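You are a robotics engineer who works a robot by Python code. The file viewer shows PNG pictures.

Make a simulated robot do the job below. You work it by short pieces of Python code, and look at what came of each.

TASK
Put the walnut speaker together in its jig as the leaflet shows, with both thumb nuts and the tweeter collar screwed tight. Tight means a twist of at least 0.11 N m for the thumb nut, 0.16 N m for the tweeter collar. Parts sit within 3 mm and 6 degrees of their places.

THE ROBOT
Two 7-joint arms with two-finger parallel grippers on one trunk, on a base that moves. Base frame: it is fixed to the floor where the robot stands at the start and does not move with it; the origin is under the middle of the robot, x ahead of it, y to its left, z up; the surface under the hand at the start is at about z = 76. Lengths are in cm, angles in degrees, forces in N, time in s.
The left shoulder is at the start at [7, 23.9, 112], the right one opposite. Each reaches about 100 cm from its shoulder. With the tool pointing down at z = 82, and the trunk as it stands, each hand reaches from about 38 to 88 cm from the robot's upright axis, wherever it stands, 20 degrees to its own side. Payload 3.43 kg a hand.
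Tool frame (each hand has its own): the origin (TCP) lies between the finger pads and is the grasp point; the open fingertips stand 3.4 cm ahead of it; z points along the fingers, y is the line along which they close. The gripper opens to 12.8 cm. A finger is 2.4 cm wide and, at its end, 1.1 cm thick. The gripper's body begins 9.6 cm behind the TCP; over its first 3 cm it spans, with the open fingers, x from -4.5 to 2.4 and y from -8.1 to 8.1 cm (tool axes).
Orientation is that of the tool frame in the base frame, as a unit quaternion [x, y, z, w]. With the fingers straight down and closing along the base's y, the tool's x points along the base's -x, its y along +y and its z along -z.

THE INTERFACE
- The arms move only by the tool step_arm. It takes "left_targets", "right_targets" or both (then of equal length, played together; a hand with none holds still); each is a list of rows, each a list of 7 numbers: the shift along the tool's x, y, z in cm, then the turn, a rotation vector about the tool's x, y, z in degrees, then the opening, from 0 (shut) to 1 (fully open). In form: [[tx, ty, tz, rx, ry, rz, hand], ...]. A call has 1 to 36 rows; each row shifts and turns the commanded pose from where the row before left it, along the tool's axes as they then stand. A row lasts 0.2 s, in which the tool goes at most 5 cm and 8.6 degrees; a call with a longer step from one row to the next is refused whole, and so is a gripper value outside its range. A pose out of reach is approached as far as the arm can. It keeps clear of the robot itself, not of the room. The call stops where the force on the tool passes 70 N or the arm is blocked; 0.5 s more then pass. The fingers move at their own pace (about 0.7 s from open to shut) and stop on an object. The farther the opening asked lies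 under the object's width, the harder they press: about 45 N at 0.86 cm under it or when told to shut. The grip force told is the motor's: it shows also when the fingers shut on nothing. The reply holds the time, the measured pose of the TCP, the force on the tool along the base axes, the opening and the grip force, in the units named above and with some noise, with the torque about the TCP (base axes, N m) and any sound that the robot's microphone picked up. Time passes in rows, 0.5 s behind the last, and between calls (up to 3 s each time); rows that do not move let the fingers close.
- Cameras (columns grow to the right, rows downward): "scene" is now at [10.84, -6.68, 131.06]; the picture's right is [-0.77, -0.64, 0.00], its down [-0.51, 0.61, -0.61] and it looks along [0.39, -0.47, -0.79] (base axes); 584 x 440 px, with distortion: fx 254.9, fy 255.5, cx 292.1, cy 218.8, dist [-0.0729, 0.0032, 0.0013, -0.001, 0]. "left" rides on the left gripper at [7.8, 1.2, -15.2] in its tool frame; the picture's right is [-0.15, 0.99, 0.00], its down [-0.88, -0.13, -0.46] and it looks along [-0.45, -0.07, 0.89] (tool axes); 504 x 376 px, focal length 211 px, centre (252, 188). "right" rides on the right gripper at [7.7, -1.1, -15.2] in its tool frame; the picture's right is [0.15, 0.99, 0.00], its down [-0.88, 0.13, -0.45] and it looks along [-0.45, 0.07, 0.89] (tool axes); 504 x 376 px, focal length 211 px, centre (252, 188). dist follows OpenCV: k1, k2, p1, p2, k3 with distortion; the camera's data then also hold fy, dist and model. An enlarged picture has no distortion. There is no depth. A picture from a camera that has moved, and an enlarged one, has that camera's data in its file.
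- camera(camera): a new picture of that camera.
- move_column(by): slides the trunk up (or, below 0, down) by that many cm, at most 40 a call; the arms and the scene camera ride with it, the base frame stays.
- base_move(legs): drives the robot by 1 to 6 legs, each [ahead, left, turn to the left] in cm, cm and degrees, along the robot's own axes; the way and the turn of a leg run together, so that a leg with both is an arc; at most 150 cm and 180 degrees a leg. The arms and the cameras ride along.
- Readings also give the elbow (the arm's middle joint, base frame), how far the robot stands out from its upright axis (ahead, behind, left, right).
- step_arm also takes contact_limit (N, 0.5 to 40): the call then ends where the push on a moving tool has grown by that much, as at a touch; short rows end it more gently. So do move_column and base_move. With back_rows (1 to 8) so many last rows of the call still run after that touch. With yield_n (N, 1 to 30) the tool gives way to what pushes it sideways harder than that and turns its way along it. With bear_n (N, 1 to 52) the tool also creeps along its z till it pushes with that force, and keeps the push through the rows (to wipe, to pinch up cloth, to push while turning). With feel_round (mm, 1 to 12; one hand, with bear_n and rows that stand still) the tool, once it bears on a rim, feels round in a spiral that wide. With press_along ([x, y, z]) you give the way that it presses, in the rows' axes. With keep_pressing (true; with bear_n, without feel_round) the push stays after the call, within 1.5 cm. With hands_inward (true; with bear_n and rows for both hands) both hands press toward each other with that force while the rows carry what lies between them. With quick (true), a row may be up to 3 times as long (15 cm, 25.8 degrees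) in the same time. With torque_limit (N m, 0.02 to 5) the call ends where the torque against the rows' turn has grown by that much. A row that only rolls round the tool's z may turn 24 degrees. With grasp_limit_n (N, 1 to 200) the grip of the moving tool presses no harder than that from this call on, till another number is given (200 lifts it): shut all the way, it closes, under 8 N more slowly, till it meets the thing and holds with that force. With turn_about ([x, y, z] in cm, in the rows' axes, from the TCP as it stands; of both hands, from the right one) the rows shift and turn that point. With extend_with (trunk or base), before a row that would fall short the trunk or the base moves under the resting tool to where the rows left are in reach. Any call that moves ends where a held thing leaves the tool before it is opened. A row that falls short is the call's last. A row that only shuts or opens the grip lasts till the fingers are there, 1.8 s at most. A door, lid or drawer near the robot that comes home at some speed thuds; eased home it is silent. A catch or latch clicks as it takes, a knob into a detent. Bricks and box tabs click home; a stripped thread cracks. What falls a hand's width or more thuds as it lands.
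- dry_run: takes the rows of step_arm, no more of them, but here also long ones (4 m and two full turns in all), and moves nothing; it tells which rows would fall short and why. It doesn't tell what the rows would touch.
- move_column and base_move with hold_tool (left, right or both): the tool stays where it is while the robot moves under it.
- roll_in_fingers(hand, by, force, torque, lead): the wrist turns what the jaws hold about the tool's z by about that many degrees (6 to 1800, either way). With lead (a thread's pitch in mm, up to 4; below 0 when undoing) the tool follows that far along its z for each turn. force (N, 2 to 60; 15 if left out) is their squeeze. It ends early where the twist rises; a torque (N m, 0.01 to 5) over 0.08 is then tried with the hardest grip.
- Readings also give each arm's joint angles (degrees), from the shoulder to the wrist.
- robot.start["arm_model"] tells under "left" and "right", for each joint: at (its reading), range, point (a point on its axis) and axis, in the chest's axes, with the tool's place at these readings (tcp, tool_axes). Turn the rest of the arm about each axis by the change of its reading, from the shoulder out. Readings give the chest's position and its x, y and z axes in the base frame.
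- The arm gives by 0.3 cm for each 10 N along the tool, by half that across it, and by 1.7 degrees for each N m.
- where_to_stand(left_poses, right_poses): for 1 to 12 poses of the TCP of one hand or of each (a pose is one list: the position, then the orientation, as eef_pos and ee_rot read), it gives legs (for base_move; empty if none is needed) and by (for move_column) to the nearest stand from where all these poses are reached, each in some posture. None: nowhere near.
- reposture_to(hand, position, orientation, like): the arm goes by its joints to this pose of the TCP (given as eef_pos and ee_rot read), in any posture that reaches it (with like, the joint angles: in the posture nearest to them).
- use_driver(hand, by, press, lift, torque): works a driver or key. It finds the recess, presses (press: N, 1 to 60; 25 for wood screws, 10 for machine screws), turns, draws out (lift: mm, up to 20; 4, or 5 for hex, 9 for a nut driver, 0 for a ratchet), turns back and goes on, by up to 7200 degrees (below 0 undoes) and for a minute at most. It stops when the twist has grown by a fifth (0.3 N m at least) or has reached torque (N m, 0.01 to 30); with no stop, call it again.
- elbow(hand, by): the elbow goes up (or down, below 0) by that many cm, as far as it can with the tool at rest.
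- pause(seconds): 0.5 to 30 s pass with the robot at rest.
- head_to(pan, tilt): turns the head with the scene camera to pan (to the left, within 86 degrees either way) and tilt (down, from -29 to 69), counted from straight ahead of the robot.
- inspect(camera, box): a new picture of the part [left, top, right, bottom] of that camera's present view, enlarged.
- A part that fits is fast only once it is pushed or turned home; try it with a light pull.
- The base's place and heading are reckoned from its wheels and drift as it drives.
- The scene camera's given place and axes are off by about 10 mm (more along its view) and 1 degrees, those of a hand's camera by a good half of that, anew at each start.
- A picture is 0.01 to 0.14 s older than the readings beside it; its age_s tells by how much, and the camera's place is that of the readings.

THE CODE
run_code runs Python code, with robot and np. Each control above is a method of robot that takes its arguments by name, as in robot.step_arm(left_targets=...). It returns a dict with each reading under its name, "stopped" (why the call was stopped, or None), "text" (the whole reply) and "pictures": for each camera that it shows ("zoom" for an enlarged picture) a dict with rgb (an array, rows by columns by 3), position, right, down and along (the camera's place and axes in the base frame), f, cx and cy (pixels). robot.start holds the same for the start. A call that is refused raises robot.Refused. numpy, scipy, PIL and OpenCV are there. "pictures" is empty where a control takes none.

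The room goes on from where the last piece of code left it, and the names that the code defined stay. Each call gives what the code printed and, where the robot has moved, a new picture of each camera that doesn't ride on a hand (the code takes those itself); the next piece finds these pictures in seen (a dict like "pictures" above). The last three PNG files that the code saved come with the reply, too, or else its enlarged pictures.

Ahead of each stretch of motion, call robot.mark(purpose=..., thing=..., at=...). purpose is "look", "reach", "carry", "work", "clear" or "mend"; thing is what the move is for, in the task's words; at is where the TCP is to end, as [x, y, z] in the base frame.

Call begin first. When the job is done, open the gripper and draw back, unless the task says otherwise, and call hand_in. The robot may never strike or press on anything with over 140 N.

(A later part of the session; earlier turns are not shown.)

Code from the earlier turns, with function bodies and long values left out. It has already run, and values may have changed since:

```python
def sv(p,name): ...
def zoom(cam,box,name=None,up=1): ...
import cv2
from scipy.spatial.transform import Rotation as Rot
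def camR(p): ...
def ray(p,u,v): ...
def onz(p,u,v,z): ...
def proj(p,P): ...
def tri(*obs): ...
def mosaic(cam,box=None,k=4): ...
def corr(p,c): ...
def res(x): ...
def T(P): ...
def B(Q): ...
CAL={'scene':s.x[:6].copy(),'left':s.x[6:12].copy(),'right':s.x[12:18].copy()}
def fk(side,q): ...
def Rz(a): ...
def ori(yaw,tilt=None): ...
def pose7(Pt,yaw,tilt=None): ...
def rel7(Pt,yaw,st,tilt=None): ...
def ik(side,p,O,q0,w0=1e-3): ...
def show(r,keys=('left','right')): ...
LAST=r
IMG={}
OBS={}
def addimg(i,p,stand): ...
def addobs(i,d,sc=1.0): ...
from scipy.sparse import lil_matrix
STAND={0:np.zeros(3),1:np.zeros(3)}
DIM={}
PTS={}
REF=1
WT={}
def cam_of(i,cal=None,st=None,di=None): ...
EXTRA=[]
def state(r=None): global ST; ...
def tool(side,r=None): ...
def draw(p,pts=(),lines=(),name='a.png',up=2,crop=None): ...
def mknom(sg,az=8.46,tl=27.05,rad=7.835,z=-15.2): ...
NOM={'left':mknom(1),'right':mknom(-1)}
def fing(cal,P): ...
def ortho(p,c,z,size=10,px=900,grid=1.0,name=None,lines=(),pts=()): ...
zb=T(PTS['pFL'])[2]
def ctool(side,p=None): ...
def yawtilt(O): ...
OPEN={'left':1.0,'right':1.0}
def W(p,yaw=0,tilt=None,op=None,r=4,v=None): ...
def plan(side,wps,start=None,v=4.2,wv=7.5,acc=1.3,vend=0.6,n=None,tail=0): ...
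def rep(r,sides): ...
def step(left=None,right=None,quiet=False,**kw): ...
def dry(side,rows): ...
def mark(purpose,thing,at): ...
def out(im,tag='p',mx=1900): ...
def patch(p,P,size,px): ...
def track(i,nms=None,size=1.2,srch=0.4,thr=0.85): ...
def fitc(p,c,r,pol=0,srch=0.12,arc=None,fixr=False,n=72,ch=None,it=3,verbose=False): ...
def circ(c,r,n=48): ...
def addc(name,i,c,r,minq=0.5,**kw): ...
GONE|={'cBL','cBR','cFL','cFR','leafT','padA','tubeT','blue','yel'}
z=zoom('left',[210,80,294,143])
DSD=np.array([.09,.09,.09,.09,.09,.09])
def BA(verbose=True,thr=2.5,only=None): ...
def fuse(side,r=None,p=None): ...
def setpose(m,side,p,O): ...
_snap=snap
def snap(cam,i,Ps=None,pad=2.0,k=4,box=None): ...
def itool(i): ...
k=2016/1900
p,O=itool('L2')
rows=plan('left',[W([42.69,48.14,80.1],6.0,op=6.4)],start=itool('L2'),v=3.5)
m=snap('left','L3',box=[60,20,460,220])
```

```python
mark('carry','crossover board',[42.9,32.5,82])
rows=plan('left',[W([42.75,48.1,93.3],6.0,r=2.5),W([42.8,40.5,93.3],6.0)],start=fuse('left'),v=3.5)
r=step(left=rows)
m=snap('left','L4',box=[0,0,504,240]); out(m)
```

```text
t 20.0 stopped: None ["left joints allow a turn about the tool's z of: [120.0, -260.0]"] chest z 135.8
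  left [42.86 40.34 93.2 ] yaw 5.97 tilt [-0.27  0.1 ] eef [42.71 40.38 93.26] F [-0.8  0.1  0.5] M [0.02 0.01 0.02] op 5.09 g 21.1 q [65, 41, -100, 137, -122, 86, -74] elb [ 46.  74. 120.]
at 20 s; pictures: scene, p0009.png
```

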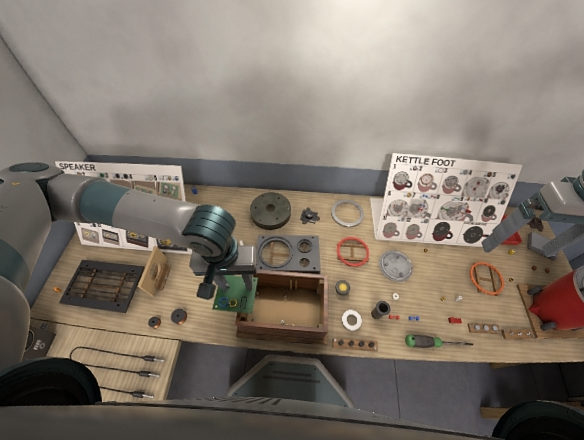

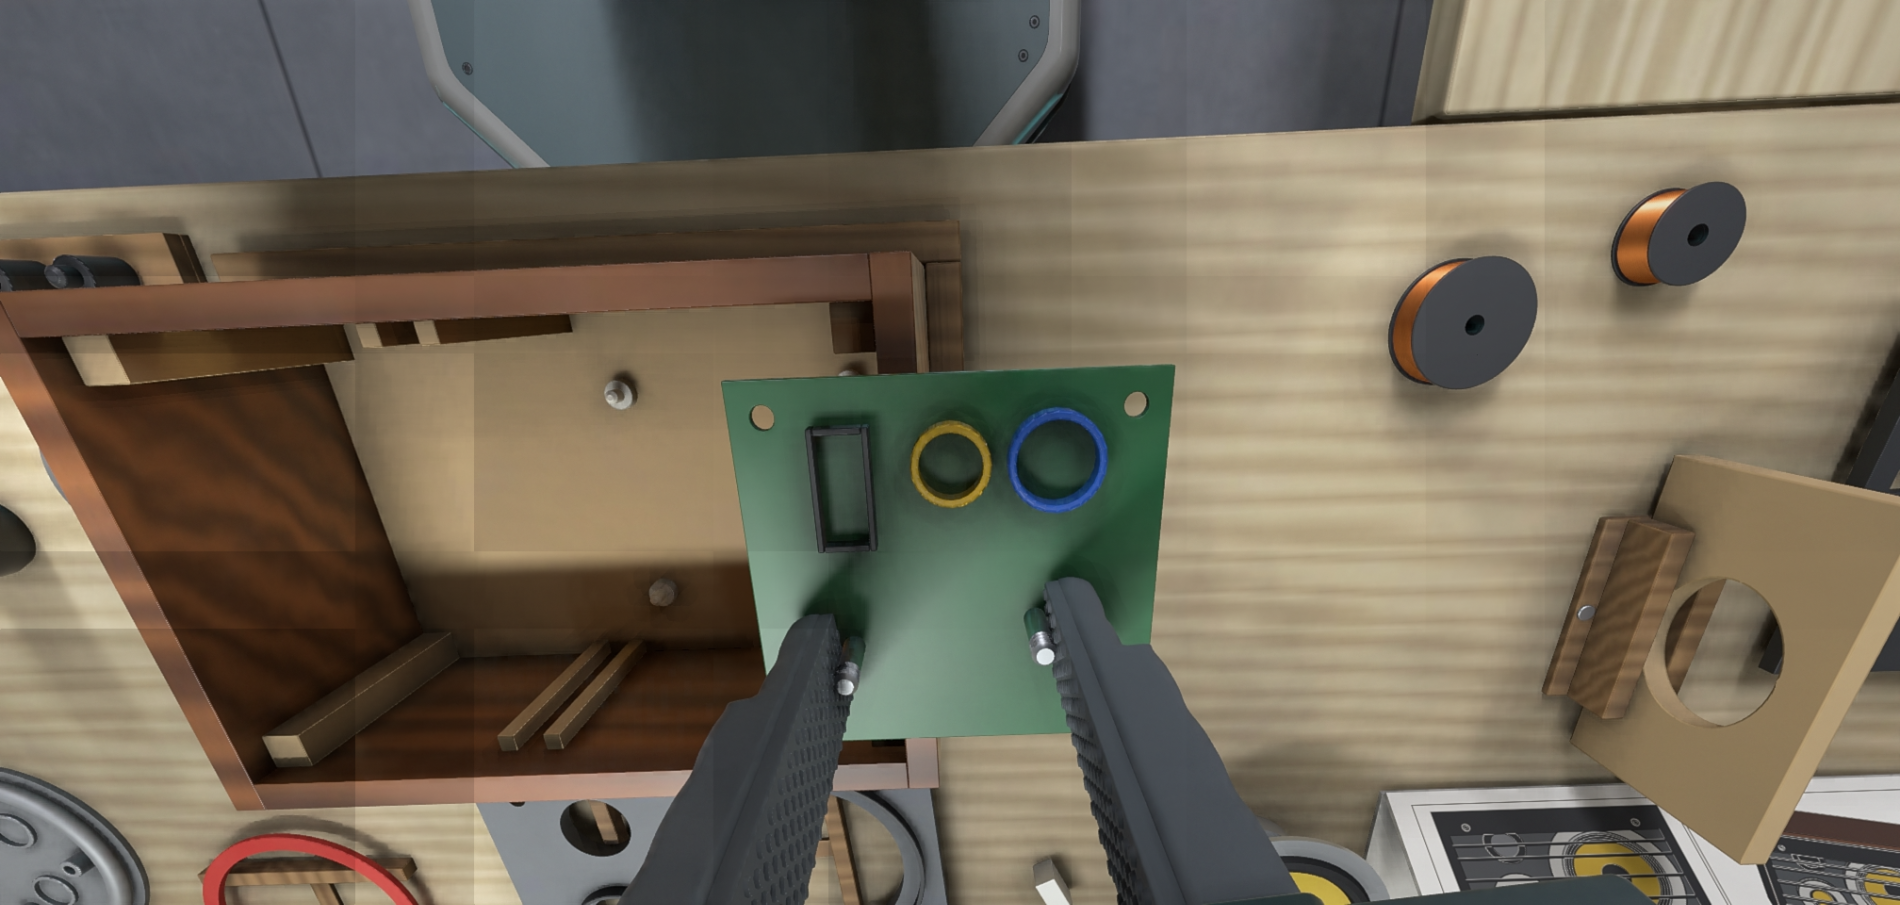

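```python
print(track('L3',['coilB','jsL','bs','pcFL']))
for n,c in dict(pFL=(37.45,52.75),pFR=(37.3,44.35)).items(): addc(n,'L3',[*c,76.1],0.26,srch=0.2,pol=1,ch=[-1,1,0])
GONE|={'pFL','pFR','pBL','pBR','pcFL','pcBL','stL','stR'}
for n in('pFL','pFR','pcFL'): OBS[n].pop('L3',None)   # board may have shifted when gripped
print(track('L4',['coilB','coilS','bs','railBR','railBL','kb1']))
addobs('L4',dict(cFL=(911,251),ciFL=(870,300),cBR=(236,809),ciBR=(254,783),cBL=(939,787),ciBL=(907,762),ciFR=(20,338),leafR=(1382,792)),2016/1900)
addobs('S1',dict(ciBR=(1374,676),ciBL=(1015,651),ciFR=(1376,909)),2607/2576)
addobs('R1',dict(ciBR=(1712,633),ciFR=(1864,359))); del OBS['ciBR']['R1'],OBS['ciFR']['R1']
BA(only=['L2','L3','L4','S1'])
def crops(P,ids,half=1.2,px=380,lines=(),pts=None):
    row=[]
    for i in ids:
        c=cam_of(i); uv=proj(c,B(P))[0]; h=half*c['f']/np.linalg.norm(B(P)-c['position'])
        im=draw(c,pts=[B(q) for q in (pts if pts is not None else [P])],lines=[B(l) for l in lines],name=None,up=px/(2*int(h)),crop=[int(uv[0])-int(h),int(uv[1])-int(h),int(uv[0])+int(h),int(uv[1])+int(h)])
        o=np.zeros((px,px,3),np.uint8); im=im[:px,:px]; o[:im.shape[0],:im.shape[1]]=im
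        o=np.clip(o.astype(float)*min(2.5,170/max(o.mean()*1.3,1)),0,255).astype(np.uint8); cv2.putText(o,i if isinstance(i,str) else '',(4,16),0,0.5,(255,255,0),1); row.append(o)
    return np.hstack(row)
A=T(PTS['pinFR']);Bk=T(PTS['pinBR'])
out(np.vstack([crops(A,['L0','R0','R1','L2','L4'],lines=[circ(A-[0,0,0.6],0.45)]),crops(Bk,['L0','S0','R1','L2','L4'],lines=[circ(Bk-[0,0,0.6],0.45)])])); print(A,Bk)
```

```text
[('coilB', 0.99, np.float32(0.05), np.float32(-0.09)), ('bs', 0.94, np.float32(0.15), np.float32(-0.07)), ('pcFL', 0.99, np.float32(0.07), np.float32(-0.09))]
pFL L3 [37.534 52.765 76.1  ] 0.267 0.92
pFR L3 [37.401 44.332 76.1  ] 0.269 0.94
[('coilB', 0.99, np.float32(-0.1), np.float32(-0.06)), ('coilS', 1.0, np.float32(-0.12), np.float32(-0.06)), ('bs', 0.97, np.float32(-0.06), np.float32(-0.01)), ('railBR', 0.94, np.float32(-0.01), np.float32(0.05)), ('railBL', 0.89, np.float32(-0.02), np.float32(0.06))]
scene [ 0.244 -0.152  1.535 -0.234  0.514 -0.205] sd [0.12 0.12 0.11 0.11 0.11 0.1 ]
left [ 0.066  0.118  0.187 -0.341  0.181  0.318] sd [0.04 0.05 0.07 0.11 0.1  0.09]
right [ 0.267 -0.326 -0.454  0.368 -0.049 -0.151] sd [0.05 0.05 0.07 0.12 0.1  0.1 ]
stands {0: array([-0.42, -0.15, -0.28])} rms 0.52
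L2 18 [ 0.01 -0.01  0.02 -0.02 -0.    0.03] []
L3 2 [-0.   -0.05 -0.01  0.02 -0.01 -0.01] []
L4 13 [-0.    0.03 -0.02 -0.03  0.07  0.01] []
S1 55 [ 0.02 -0.02  0.02 -0.02  0.02 -0.  ] []
[37.74203027 28.69138652 78.12600401] [45.30789826 28.64137735 78.10134744]
at 20 s; pictures: p0010.png
```

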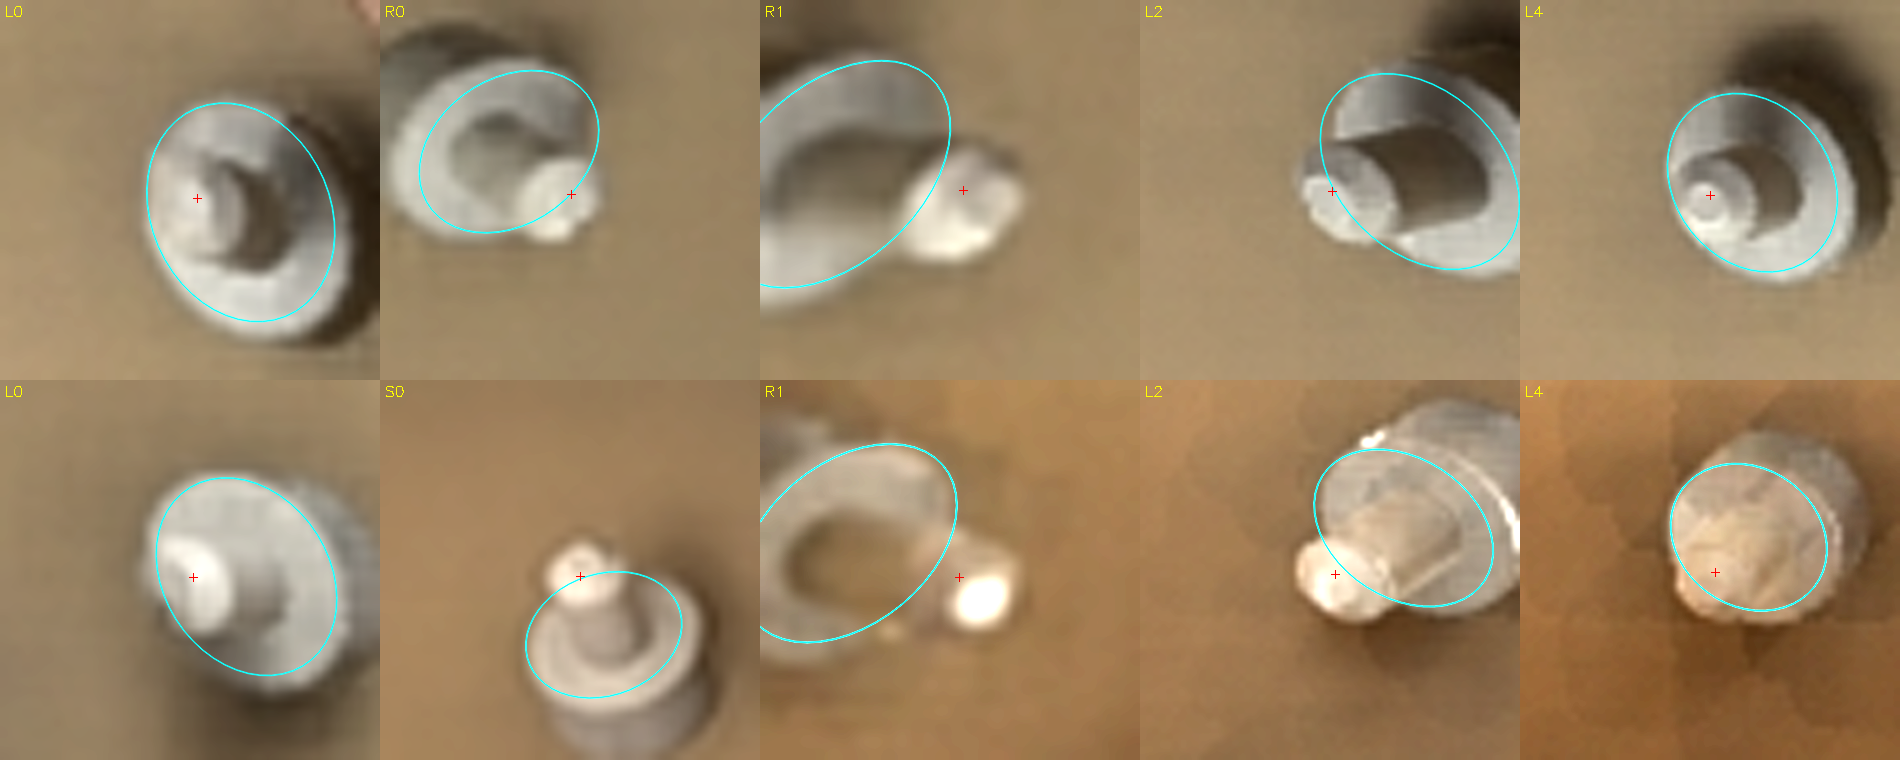

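```python
for i in('L0','R0','R1','L2','L4'): addc('soFR',i,[37.75,28.67,77.38],0.48,srch=0.12,pol=-1,ch=[-0.5,0,1.5],minq=0.45)
for i in('L0','S0','R1','S1'): addc('soBR',i,[45.33,28.62,77.38],0.48,srch=0.12,pol=-1,ch=[-0.5,0,1.5],minq=0.45)
for i in('L0','S0','R1'): addc('soBL',i,[45.42,37.02,77.38],0.48,srch=0.15,pol=-1,ch=[-0.5,0,1.5],minq=0.45)
for i in('R0','R1'): addc('soFL',i,[37.83,37.07,77.38],0.48,srch=0.15,pol=-1,ch=[-0.5,0,1.5],minq=0.45)
BA(only=['L2','L4'])
for n in('soFR','soBR','soBL','soFL','pinFR','pinBR','ciFL','ciFR','ciBL','ciBR','cFL','cFR','cBL','cBR'):
    if n in PTS: print(n,T(PTS[n]).round(3))
p,O=itool('L4'); print(T(p),yawtilt(O))
c4=cam_of('L4'); zz=T(p)[2]-3.9
hs=[fitc(c4,[37.5,u,zz],0.26,srch=0.25,pol=1,ch=[1,-0.5,0]) for u in(44.98,36.58)]; print(hs,np.linalg.norm(hs[0][0]-hs[1][0]))
p3,O3=itool('L3'); print(T(p3),yawtilt(O3))
out(ortho(c4,(41.3,40.8),zz,12,900,lines=[circ(h[0],h[1]) for h in hs]))
```

```text
soFR L0 [37.758 28.693 77.38 ] 0.492 0.99
soFR R0 [37.762 28.723 77.38 ] 0.494 0.74
soFR R1 [37.783 28.761 77.38 ] 0.496 0.75
soFR L2 [37.758 28.702 77.38 ] 0.496 0.82
soFR L4 [37.767 28.679 77.38 ] 0.493 0.99
soBR L0 [45.368 28.628 77.38 ] 0.496 0.86
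soBR S0 [45.349 28.614 77.38 ] 0.497 0.83
soBR R1 [45.372 28.701 77.38 ] 0.499 0.78
soBR S1 [45.343 28.601 77.38 ] 0.492 0.81
soBL L0 [45.453 37.021 77.38 ] 0.5 0.75
soBL S0 [45.429 37.014 77.38 ] 0.498 0.74
soBL R1 [45.467 37.124 77.38 ] 0.508 0.76
soFL R0 [37.854 37.103 77.38 ] 0.5 0.65
soFL R1 [37.861 37.173 77.38 ] 0.499 0.64
scene [ 0.257 -0.158  1.532 -0.236  0.497 -0.205] sd [0.12 0.12 0.1  0.11 0.11 0.1 ]
left [ 0.061  0.116  0.182 -0.35   0.196  0.311] sd [0.04 0.05 0.07 0.1  0.09 0.08]
right [ 0.264 -0.338 -0.451  0.337 -0.042 -0.163] sd [0.05 0.05 0.07 0.11 0.1  0.1 ]
stands {0: array([-0.42, -0.16, -0.28])} rms 0.51
L2 19 [ 0.01 -0.01  0.02 -0.02 -0.01  0.03] []
L4 14 [-0.    0.03 -0.02 -0.03  0.08  0.01] []
soFR [37.77  28.701 77.398]
soBR [45.358 28.63  77.407]
soBL [45.443 37.027 77.423]
soFL [37.866 37.086 77.421]
pinFR [37.749 28.679 78.116]
pinBR [45.318 28.634 78.096]
ciFL [35.149 38.935 86.683]
ciFR [34.994 18.019 86.787]
ciBL [48.232 38.885 86.658]
ciBR [47.981 17.888 86.723]
cFL [34.18  39.969 86.719]
cFR [34.022 17.007 86.671]
cBL [49.149 39.877 86.724]
cBR [48.903 16.922 86.775]
[42.81362666 40.37699963 93.26626419] (np.float64(5.954594301559511), array([-0.17480265,  0.08411002,  0.        ]))
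[(array([37.4883168 , 44.94017102, 89.36626419]), np.float64(0.19642700159504964), 0.6666666666666666), (array([37.40672865, 36.50678506, 89.36626419]), np.float64(0.29562915404990125), 0.4861111111111111)] 8.433780611175436
[42.74103883 48.15512325 79.99318326] (np.float64(5.901953262522971), array([ 0.21451617, -0.28345287,  0.        ]))
at 20 s; pictures: p0011.png
```

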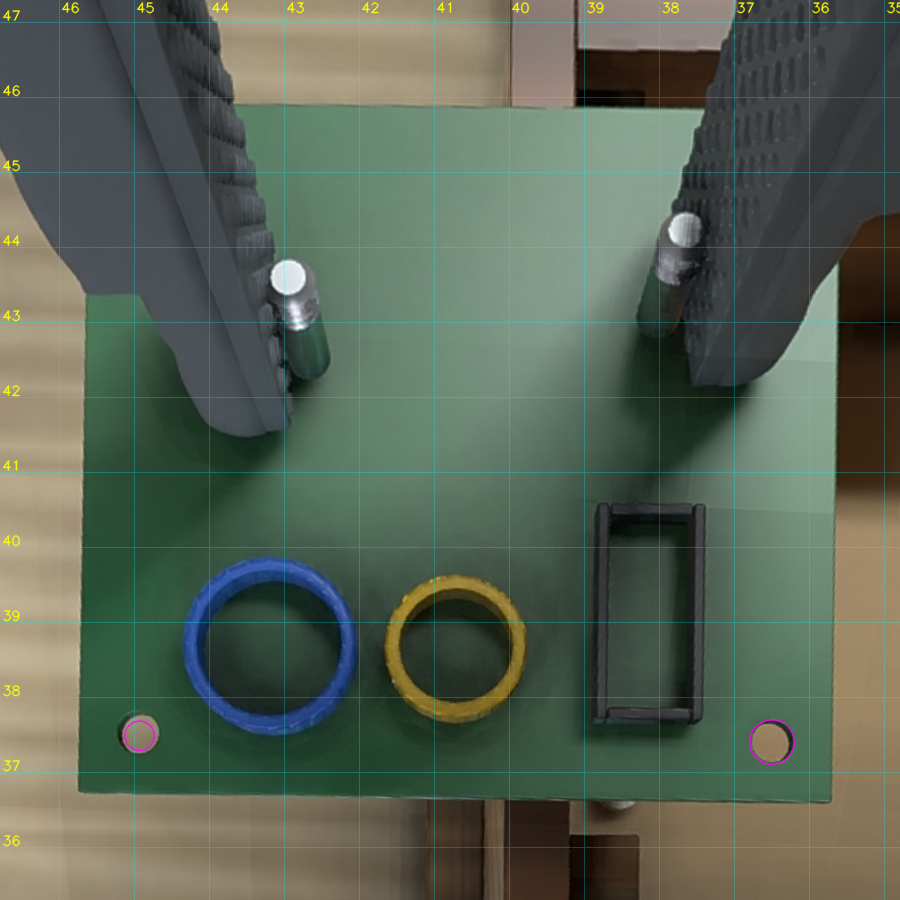

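```python
rows=plan('left',[W([43.17,32.55,92.6],6.15,r=2.0),W([43.17,32.55,82.8],6.15)],start=itool('L4'),v=3.0,vend=0.4)
r=step(left=rows)
m=snap('left','L5',box=[0,0,504,240]); out(m)
print(track('L5',['railBR','railBL','ciFL','ciBR','ciBL','cFL','cBR','cBL']))
BA(only=['L5']); p,O=itool('L5'); print(T(p),yawtilt(O))
out(ortho(cam_of('L5'),(41.6,32.9),T(p)[2]-3.9,12,900,pts=[T(PTS[n]) for n in('soFR','soFL','soBL','soBR')]))
```

```text
t 22.1 stopped: None ["left joints allow a turn about the tool's z of: [130.0, -290.0]"] chest z 135.8
  left [43.08 32.58 82.75] yaw 6.36 tilt [ 0.03 -0.24] eef [43.13 32.55 82.92] F [-0.3 -0.2 -0.9] M [-0.01  0.01 -0.02] op 5.09 g 21.6 q [56, 28, -104, 121, -132, 83, -73] elb [ 47.  66. 113.]
[('ciFL', 0.88, np.float32(-0.23), np.float32(-0.14))]
scene [ 0.28  -0.151  1.531 -0.235  0.5   -0.229] sd [0.12 0.12 0.1  0.11 0.11 0.1 ]
left [ 0.068  0.12   0.182 -0.34   0.185  0.295] sd [0.04 0.04 0.07 0.1  0.09 0.08]
right [ 0.268 -0.34  -0.451  0.334 -0.057 -0.184] sd [0.05 0.05 0.07 0.11 0.1  0.1 ]
stands {0: array([-0.44, -0.17, -0.28])} rms 0.51
L5 1 [ 0.13  0.03 -0.06  0.    0.03  0.02] []
[43.10725481 32.70212148 82.90253846] (np.float64(6.326560071125107), array([ 0.15726228, -0.18473545,  0.        ]))
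at 22 s; pictures: scene, p0012.png, p0013.png
```

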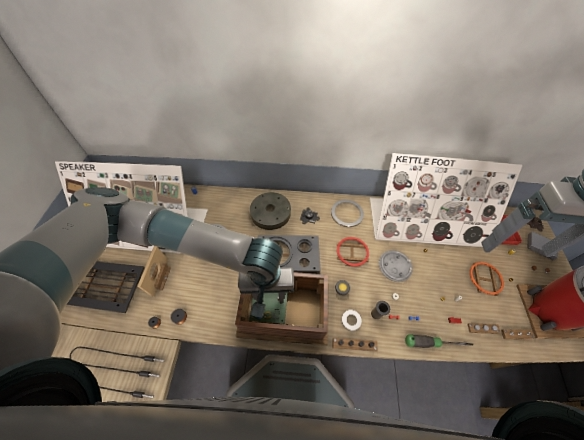

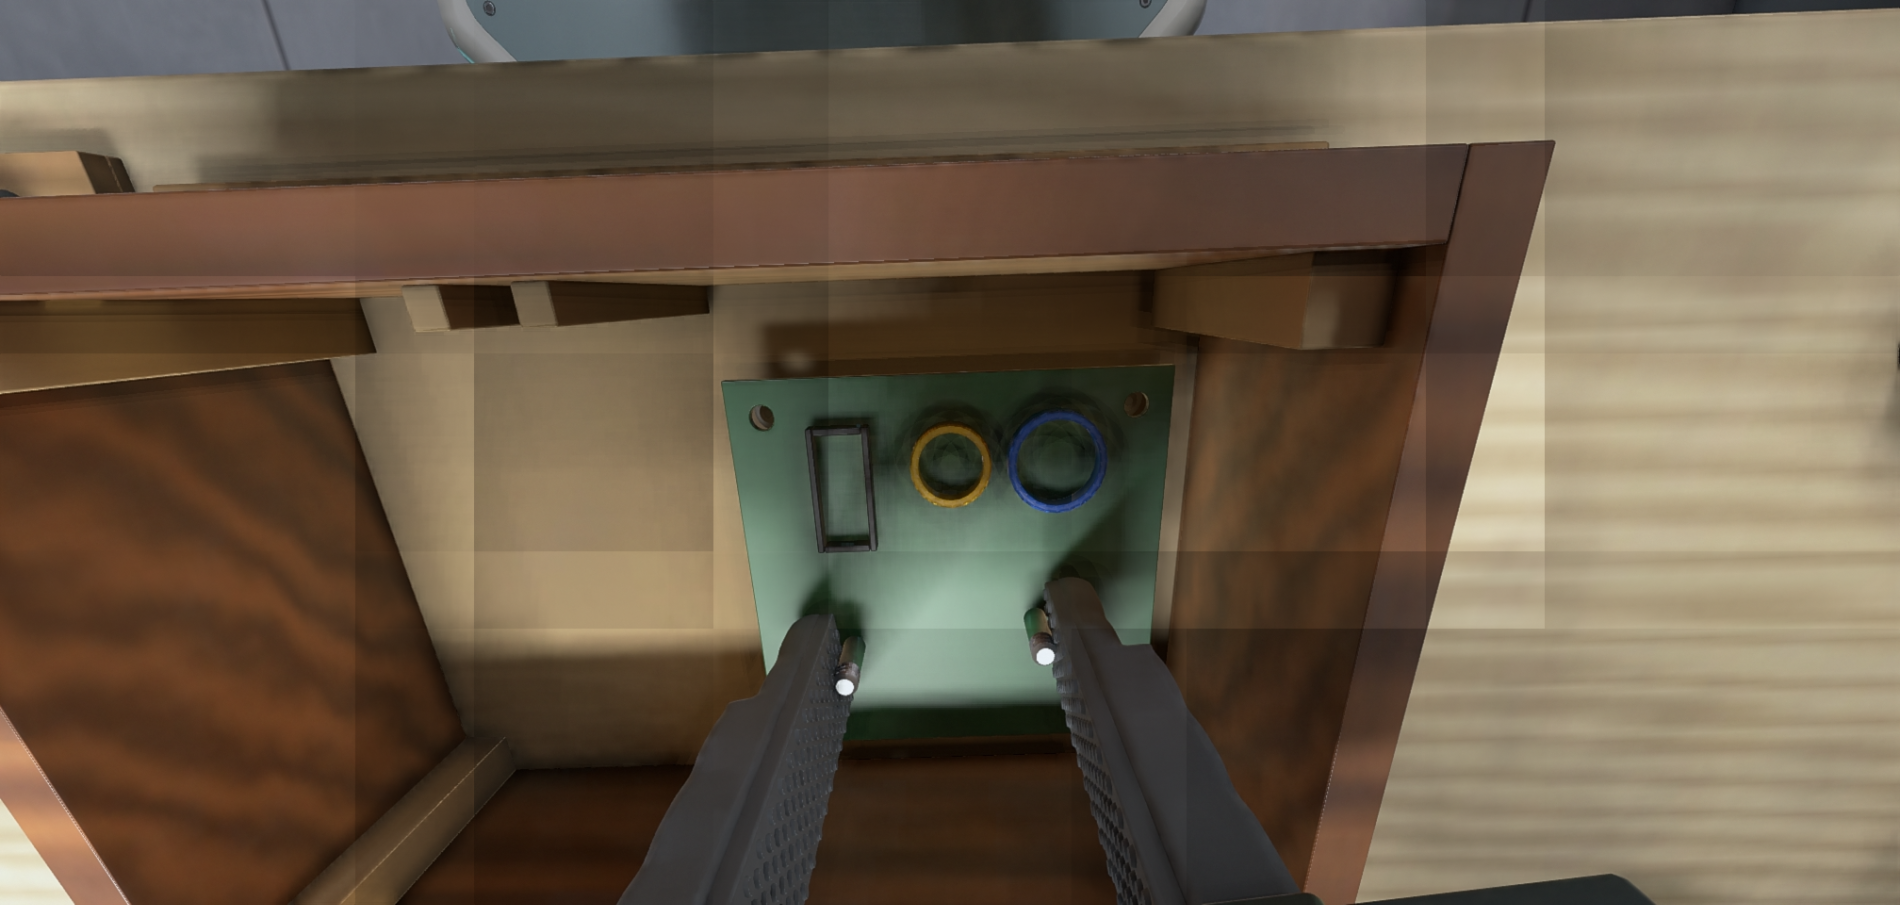

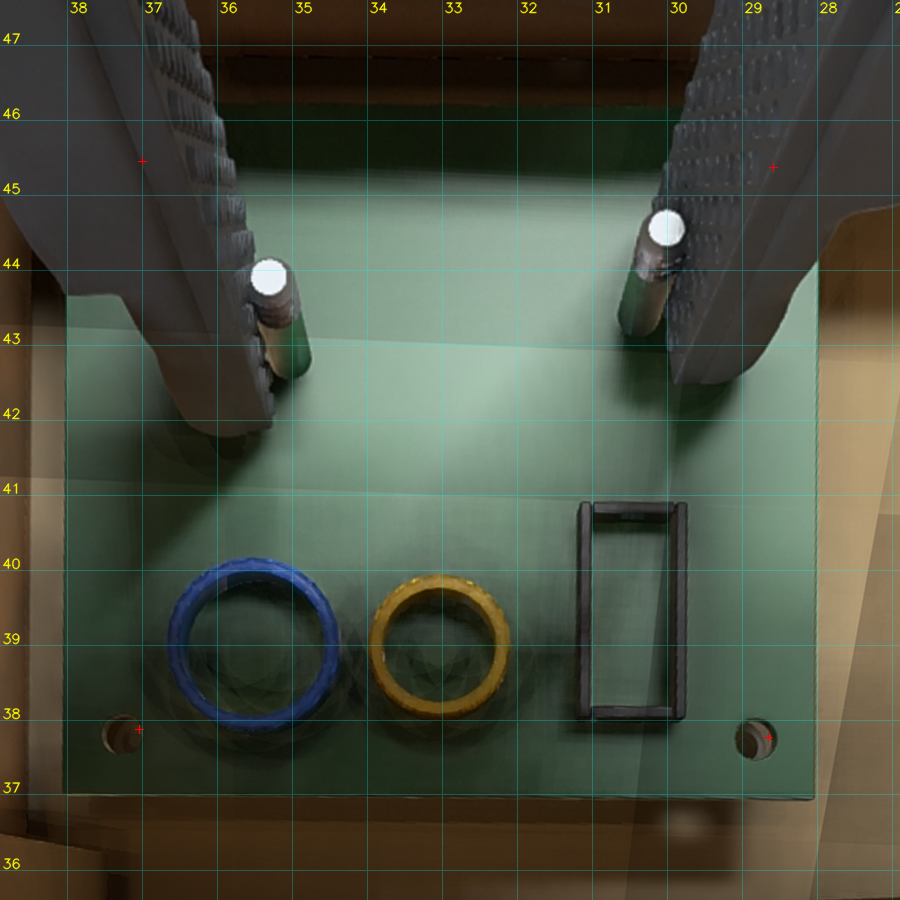

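```python
del OBS['ciFL']['L5']; DIM.pop('L5')
addobs('L5',dict(cFL=(1554,141)),2016/1900)
m6=snap('left','L5z',box=[170,80,330,140],k=6)
DIM['L5z']=np.zeros(6); p,O=itool('L5z'); print(T(p)); c=cam_of('L5z'); zt=T(p)[2]-3.9
row=[]
for u in(37.12,28.7):
    h=fitc(c,[37.8,u,zt],0.265,srch=0.2,pol=1,ch=[-1,1,0]); print(h)
    P=h[0]; row.append(crops(P,['L5z'],half=0.6,px=700,lines=[circ(P,h[1]),circ([P[0],P[1],78.1],0.1),circ([P[0],P[1],77.95],0.22),circ([P[0],P[1],77.41],0.22)],pts=[]))
out(np.hstack(row))
print(T(onz(cam_of('L5'),*OBS['cFL']['L5'],86.72)),T(PTS['cFL']))
```

```text
[43.10450264 32.56479703 82.83618181]
(array([37.80582503, 37.12767431, 78.93618181]), np.float64(0.27623139677515657), 1.0)
(array([37.74378715, 28.68523167, 78.93618181]), np.float64(0.27424668921176903), 1.0)
[34.13382076 40.04251653 86.72      ] [34.17754867 39.93664415 86.6816368 ]
at 22 s; pictures: p0014.png
```

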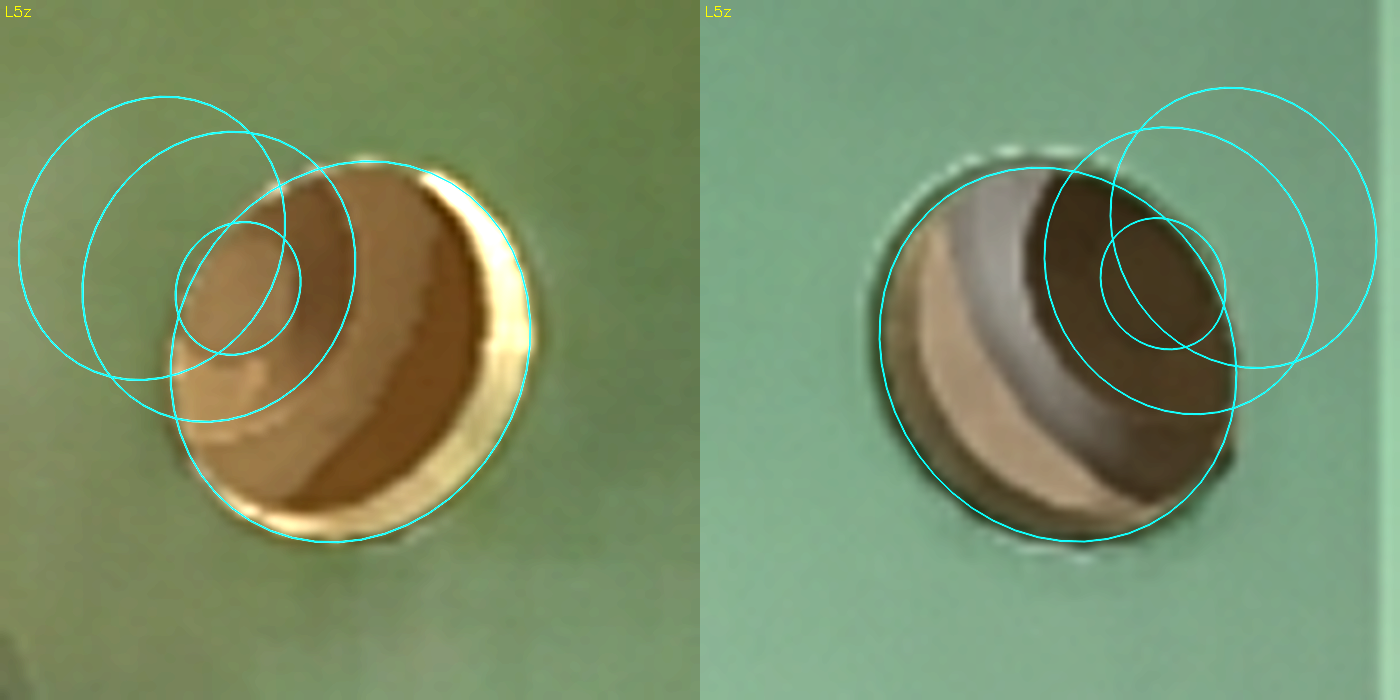

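```python
del IMG['L5z']; DIM.pop('L5z')
def dz(side,d,n,op=None,lat=(0,0),yaw=0,O=None):
    "n equal rows: d cm down (world), lat in table frame"
    O=O if O is not None else fuse(side)[1]; v=O.T@B([lat[0],lat[1],-d])/n
    return [[*map(float,v),0,0,-yaw/n,OPEN[side] if op is None else op/12.8]]*n
r=step(left=dz('left',1.7,6),contact_limit=6)
m=snap('left',None,box=[170,80,330,140],k=6); out(m)
```

```text
t 24.0 stopped: stopped in row 6 (left hand): the force on the tool changed by as much as was asked; the commanded pose now lies on the row's line, as far along as the tool got ["left joints allow a turn about the tool's z of: [130.0, -290.0]", 'heard: snap', "stopped in row 6 (left hand): the force on the tool changed by as much as was asked; the commanded pose now lies on the row's line, as far along as the tool got"] chest z 135.68
  left [43.19 32.4  81.4 ] yaw 6.27 tilt [ 0.13 -0.15] eef [43.08 32.65 81.52] F [-2.3 -1.1 -0.3] M [ 0.01  0.03 -0.01] op 5.09 g 20.9 q [55, 27, -104, 119, -133, 81, -73] elb [ 46.  66. 112.]
at 24 s; pictures: scene, p0015.png
```

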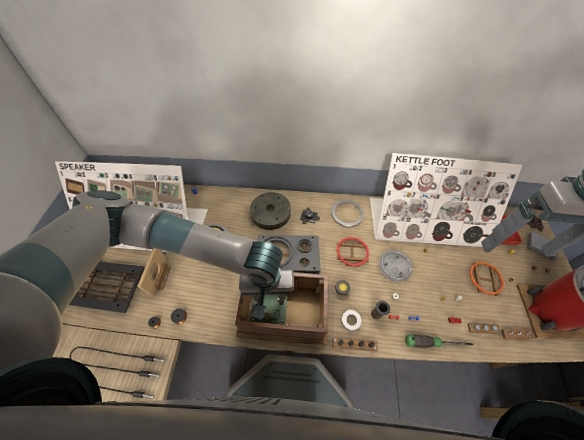

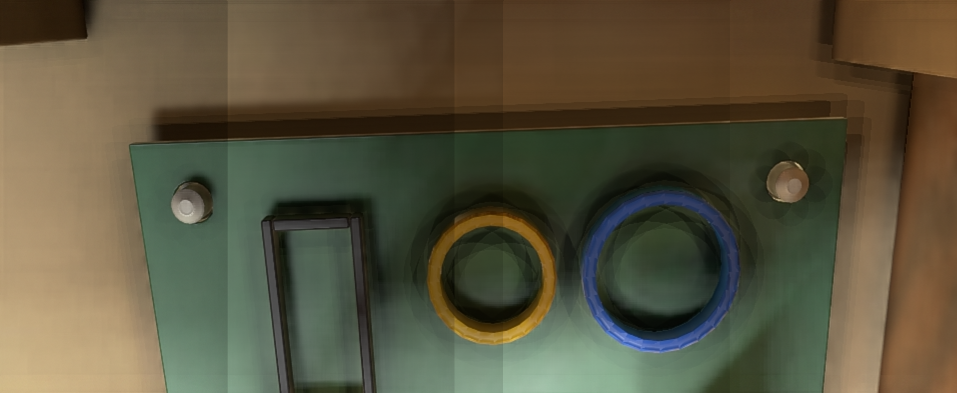

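```python
for i in('L2','L3','L4'):
    for n,r_ in(('coilB',2.2),('coilS',1.6)):
        if (i,n)!=('L3','coilS'): print(i,n,fitc(cam_of(i),T(PTS[n]),r_,srch=0.25,pol=1))
mark('clear','crossover board',[43.1,33.5,91.5])
r=step(left=[[0,0,0,0,0,0,6.2/12.8]],quiet=True)
mark('reach','large coil',[36.88,59.0,80])
rows=plan('left',[W([43.1,32.6,92.5],6.2,r=2.2),W([39,50,94],62,r=6),W([36.88,59.0,86.5],90)],start=fuse('left')); dry('left',rows)
r=step(left=rows)
m=snap('left','L6',box=[0,0,504,260]); out(m)
```

```text
L2 coilB (array([36.89442063, 59.03958193, 77.71321925]), np.float64(2.0896572495732215), 0.8333333333333334)
L2 coilS (array([34.53021307, 65.69375288, 77.76985975]), np.float64(1.4972235028569565), 0.9027777777777778)
L3 coilB (array([36.89015743, 59.02491768, 77.71321925]), np.float64(2.0955264751340605), 0.8472222222222222)
L4 coilB (array([36.88359263, 59.00410848, 77.71321925]), np.float64(2.1008026602769676), 0.9583333333333334)
L4 coilS (array([34.50594188, 65.67052376, 77.76985975]), np.float64(1.5056376282216686), 0.9583333333333334)
17 rows: every row is in reach
t 28.4 stopped: None ["left joints allow a turn about the tool's z of: [170.0, -200.0]"] chest z 135.7
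  left [36.85 59.05 86.26] yaw 89.74 tilt [-0.38  0.12] eef [36.86 59.32 86.41] F [-0.7 -1.   0.4] M [-0.03  0.01  0.01] op 6.17 g 0.0 q [42, 72, -91, 136, -136, 70, -17] elb [ 26.  89. 124.]
at 28 s; pictures: scene, p0016.png
```

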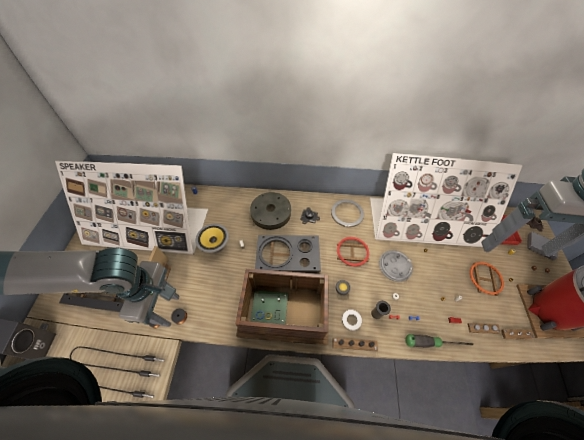

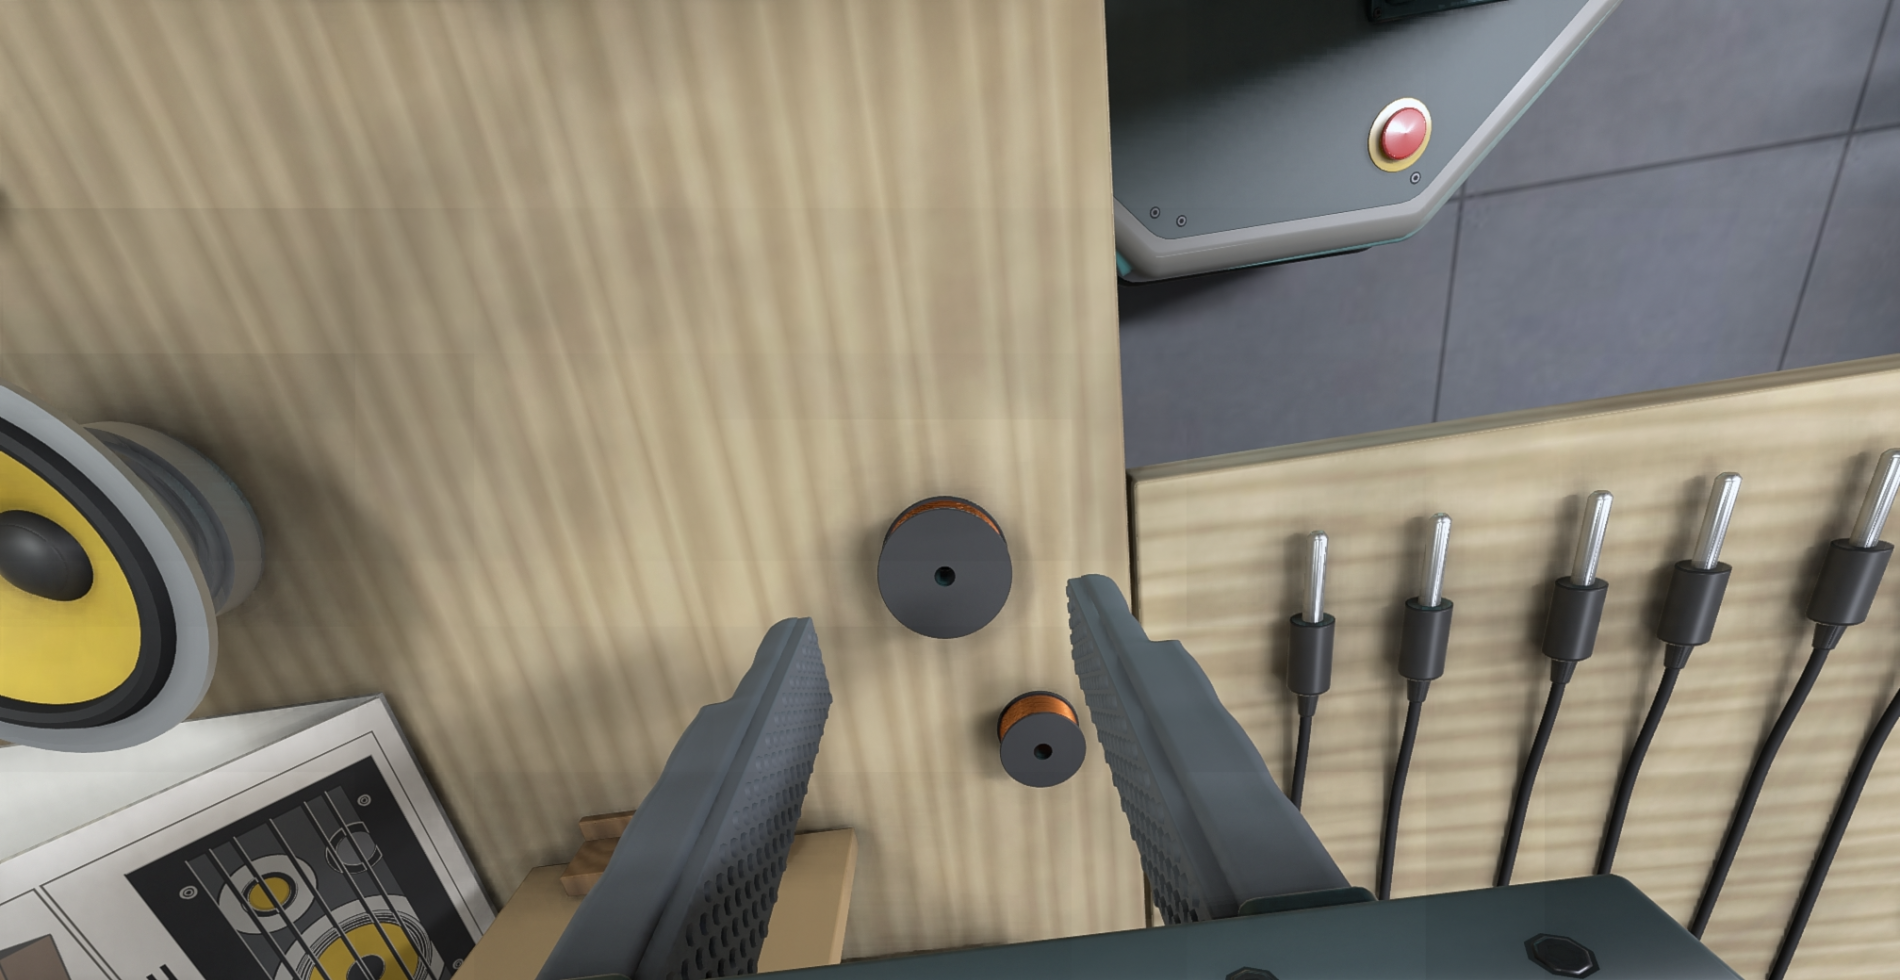

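```python
addc('coilB','L6',T(PTS['coilB']),2.1,srch=0.3,pol=1); addc('coilS','L6',T(PTS['coilS']),1.5,srch=0.3,pol=1); addobs('L6',dict(leafR=(384,695)),2016/1900)
for i in('L2','L3','L4','L0','S1'):
    addc('coilB',i,T(PTS['coilB']),2.1,srch=0.1,pol=1)
    if i!='L3': addc('coilS',i,T(PTS['coilS']),1.5,srch=0.1,pol=1)
BA(only=['L6']); cB=T(PTS['coilB']); print(cB,T(PTS['coilS']),T(itool('L6')[0]))
rows=plan('left',[W([cB[0],cB[1],80.0],90,op=5.6)],start=itool('L6'),v=3.0)
r=step(left=rows+[[0,0,0,0,0,0,0.0]],grasp_limit_n=20)
GONE.add('coilB')
mark('carry','large coil',[42.85,34.85,81.7])
rows=plan('left',[W([37.5,57.5,92.5],90,r=4),W([42.85,34.85,92.5],90)],start=fuse('left')); dry('left',rows)
r=step(left=rows)
m=snap('left','L7',box=[0,0,504,260]); out(m)
```

```text
coilB L6 [36.791 58.977 77.713] 2.231 0.28
coilS L6 [34.475 65.797 77.77 ] 1.493 0.92
coilB L2 [36.895 59.041 77.713] 2.089 0.83
coilS L2 [34.53  65.694 77.77 ] 1.497 0.92
coilB L3 [36.89  59.025 77.713] 2.095 0.85
coilB L4 [36.884 59.004 77.713] 2.1 0.96
coilS L4 [34.506 65.67  77.77 ] 1.505 0.97
coilB L0 [36.895 59.041 77.713] 2.099 0.76
coilS L0 [34.515 65.73  77.77 ] 1.5 0.81
coilB S1 [36.851 58.948 77.713] 2.104 0.83
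coilS S1 [34.469 65.619 77.77 ] 1.509 0.88
scene [ 0.224 -0.183  1.493 -0.277  0.522 -0.212] sd [0.11 0.12 0.1  0.11 0.11 0.1 ]
left [ 0.081  0.124  0.175 -0.313  0.148  0.295] sd [0.04 0.04 0.07 0.1  0.09 0.08]
right [ 0.266 -0.323 -0.467  0.379 -0.044 -0.152] sd [0.05 0.05 0.07 0.11 0.1  0.1 ]
stands {0: array([-0.41, -0.13, -0.28])} rms 0.51
L6 2 [-0.03 -0.01 -0.09  0.01 -0.05 -0.04] []
[36.86923427 59.09577493 77.67970489] [34.50264082 65.77603721 77.72943679] [36.8865953  59.126241   86.40699883]
t 30.8 stopped: None ["left joints allow a turn about the tool's z of: [180.0, -260.0]"] chest z 135.7
  left [36.9  59.19 80.02] yaw 90.35 tilt [0.13 0.01] eef [36.7  59.3  80.01] F [ 0.8 -0.   0.3] M [0.   0.   0.01] op 4.07 g 17.7 q [36, 67, -92, 128, -142, 66, -16] elb [ 26.  87. 120.]
12 rows: every row is in reach
t 34.4 stopped: None ["left joints allow a turn about the tool's z of: [220.0, -170.0]"] chest z 135.65
  left [42.74 34.73 92.42] yaw 89.97 tilt [0.24 0.03] eef [42.79 34.81 92.52] F [-0.6 -0.2 -1.2] M [-0.04  0.01  0.02] op 4.04 g 17.8 q [52, 32, -86, 133, -125, 99, 8] elb [ 45.  68. 113.]
at 34 s; pictures: scene, p0017.png
```

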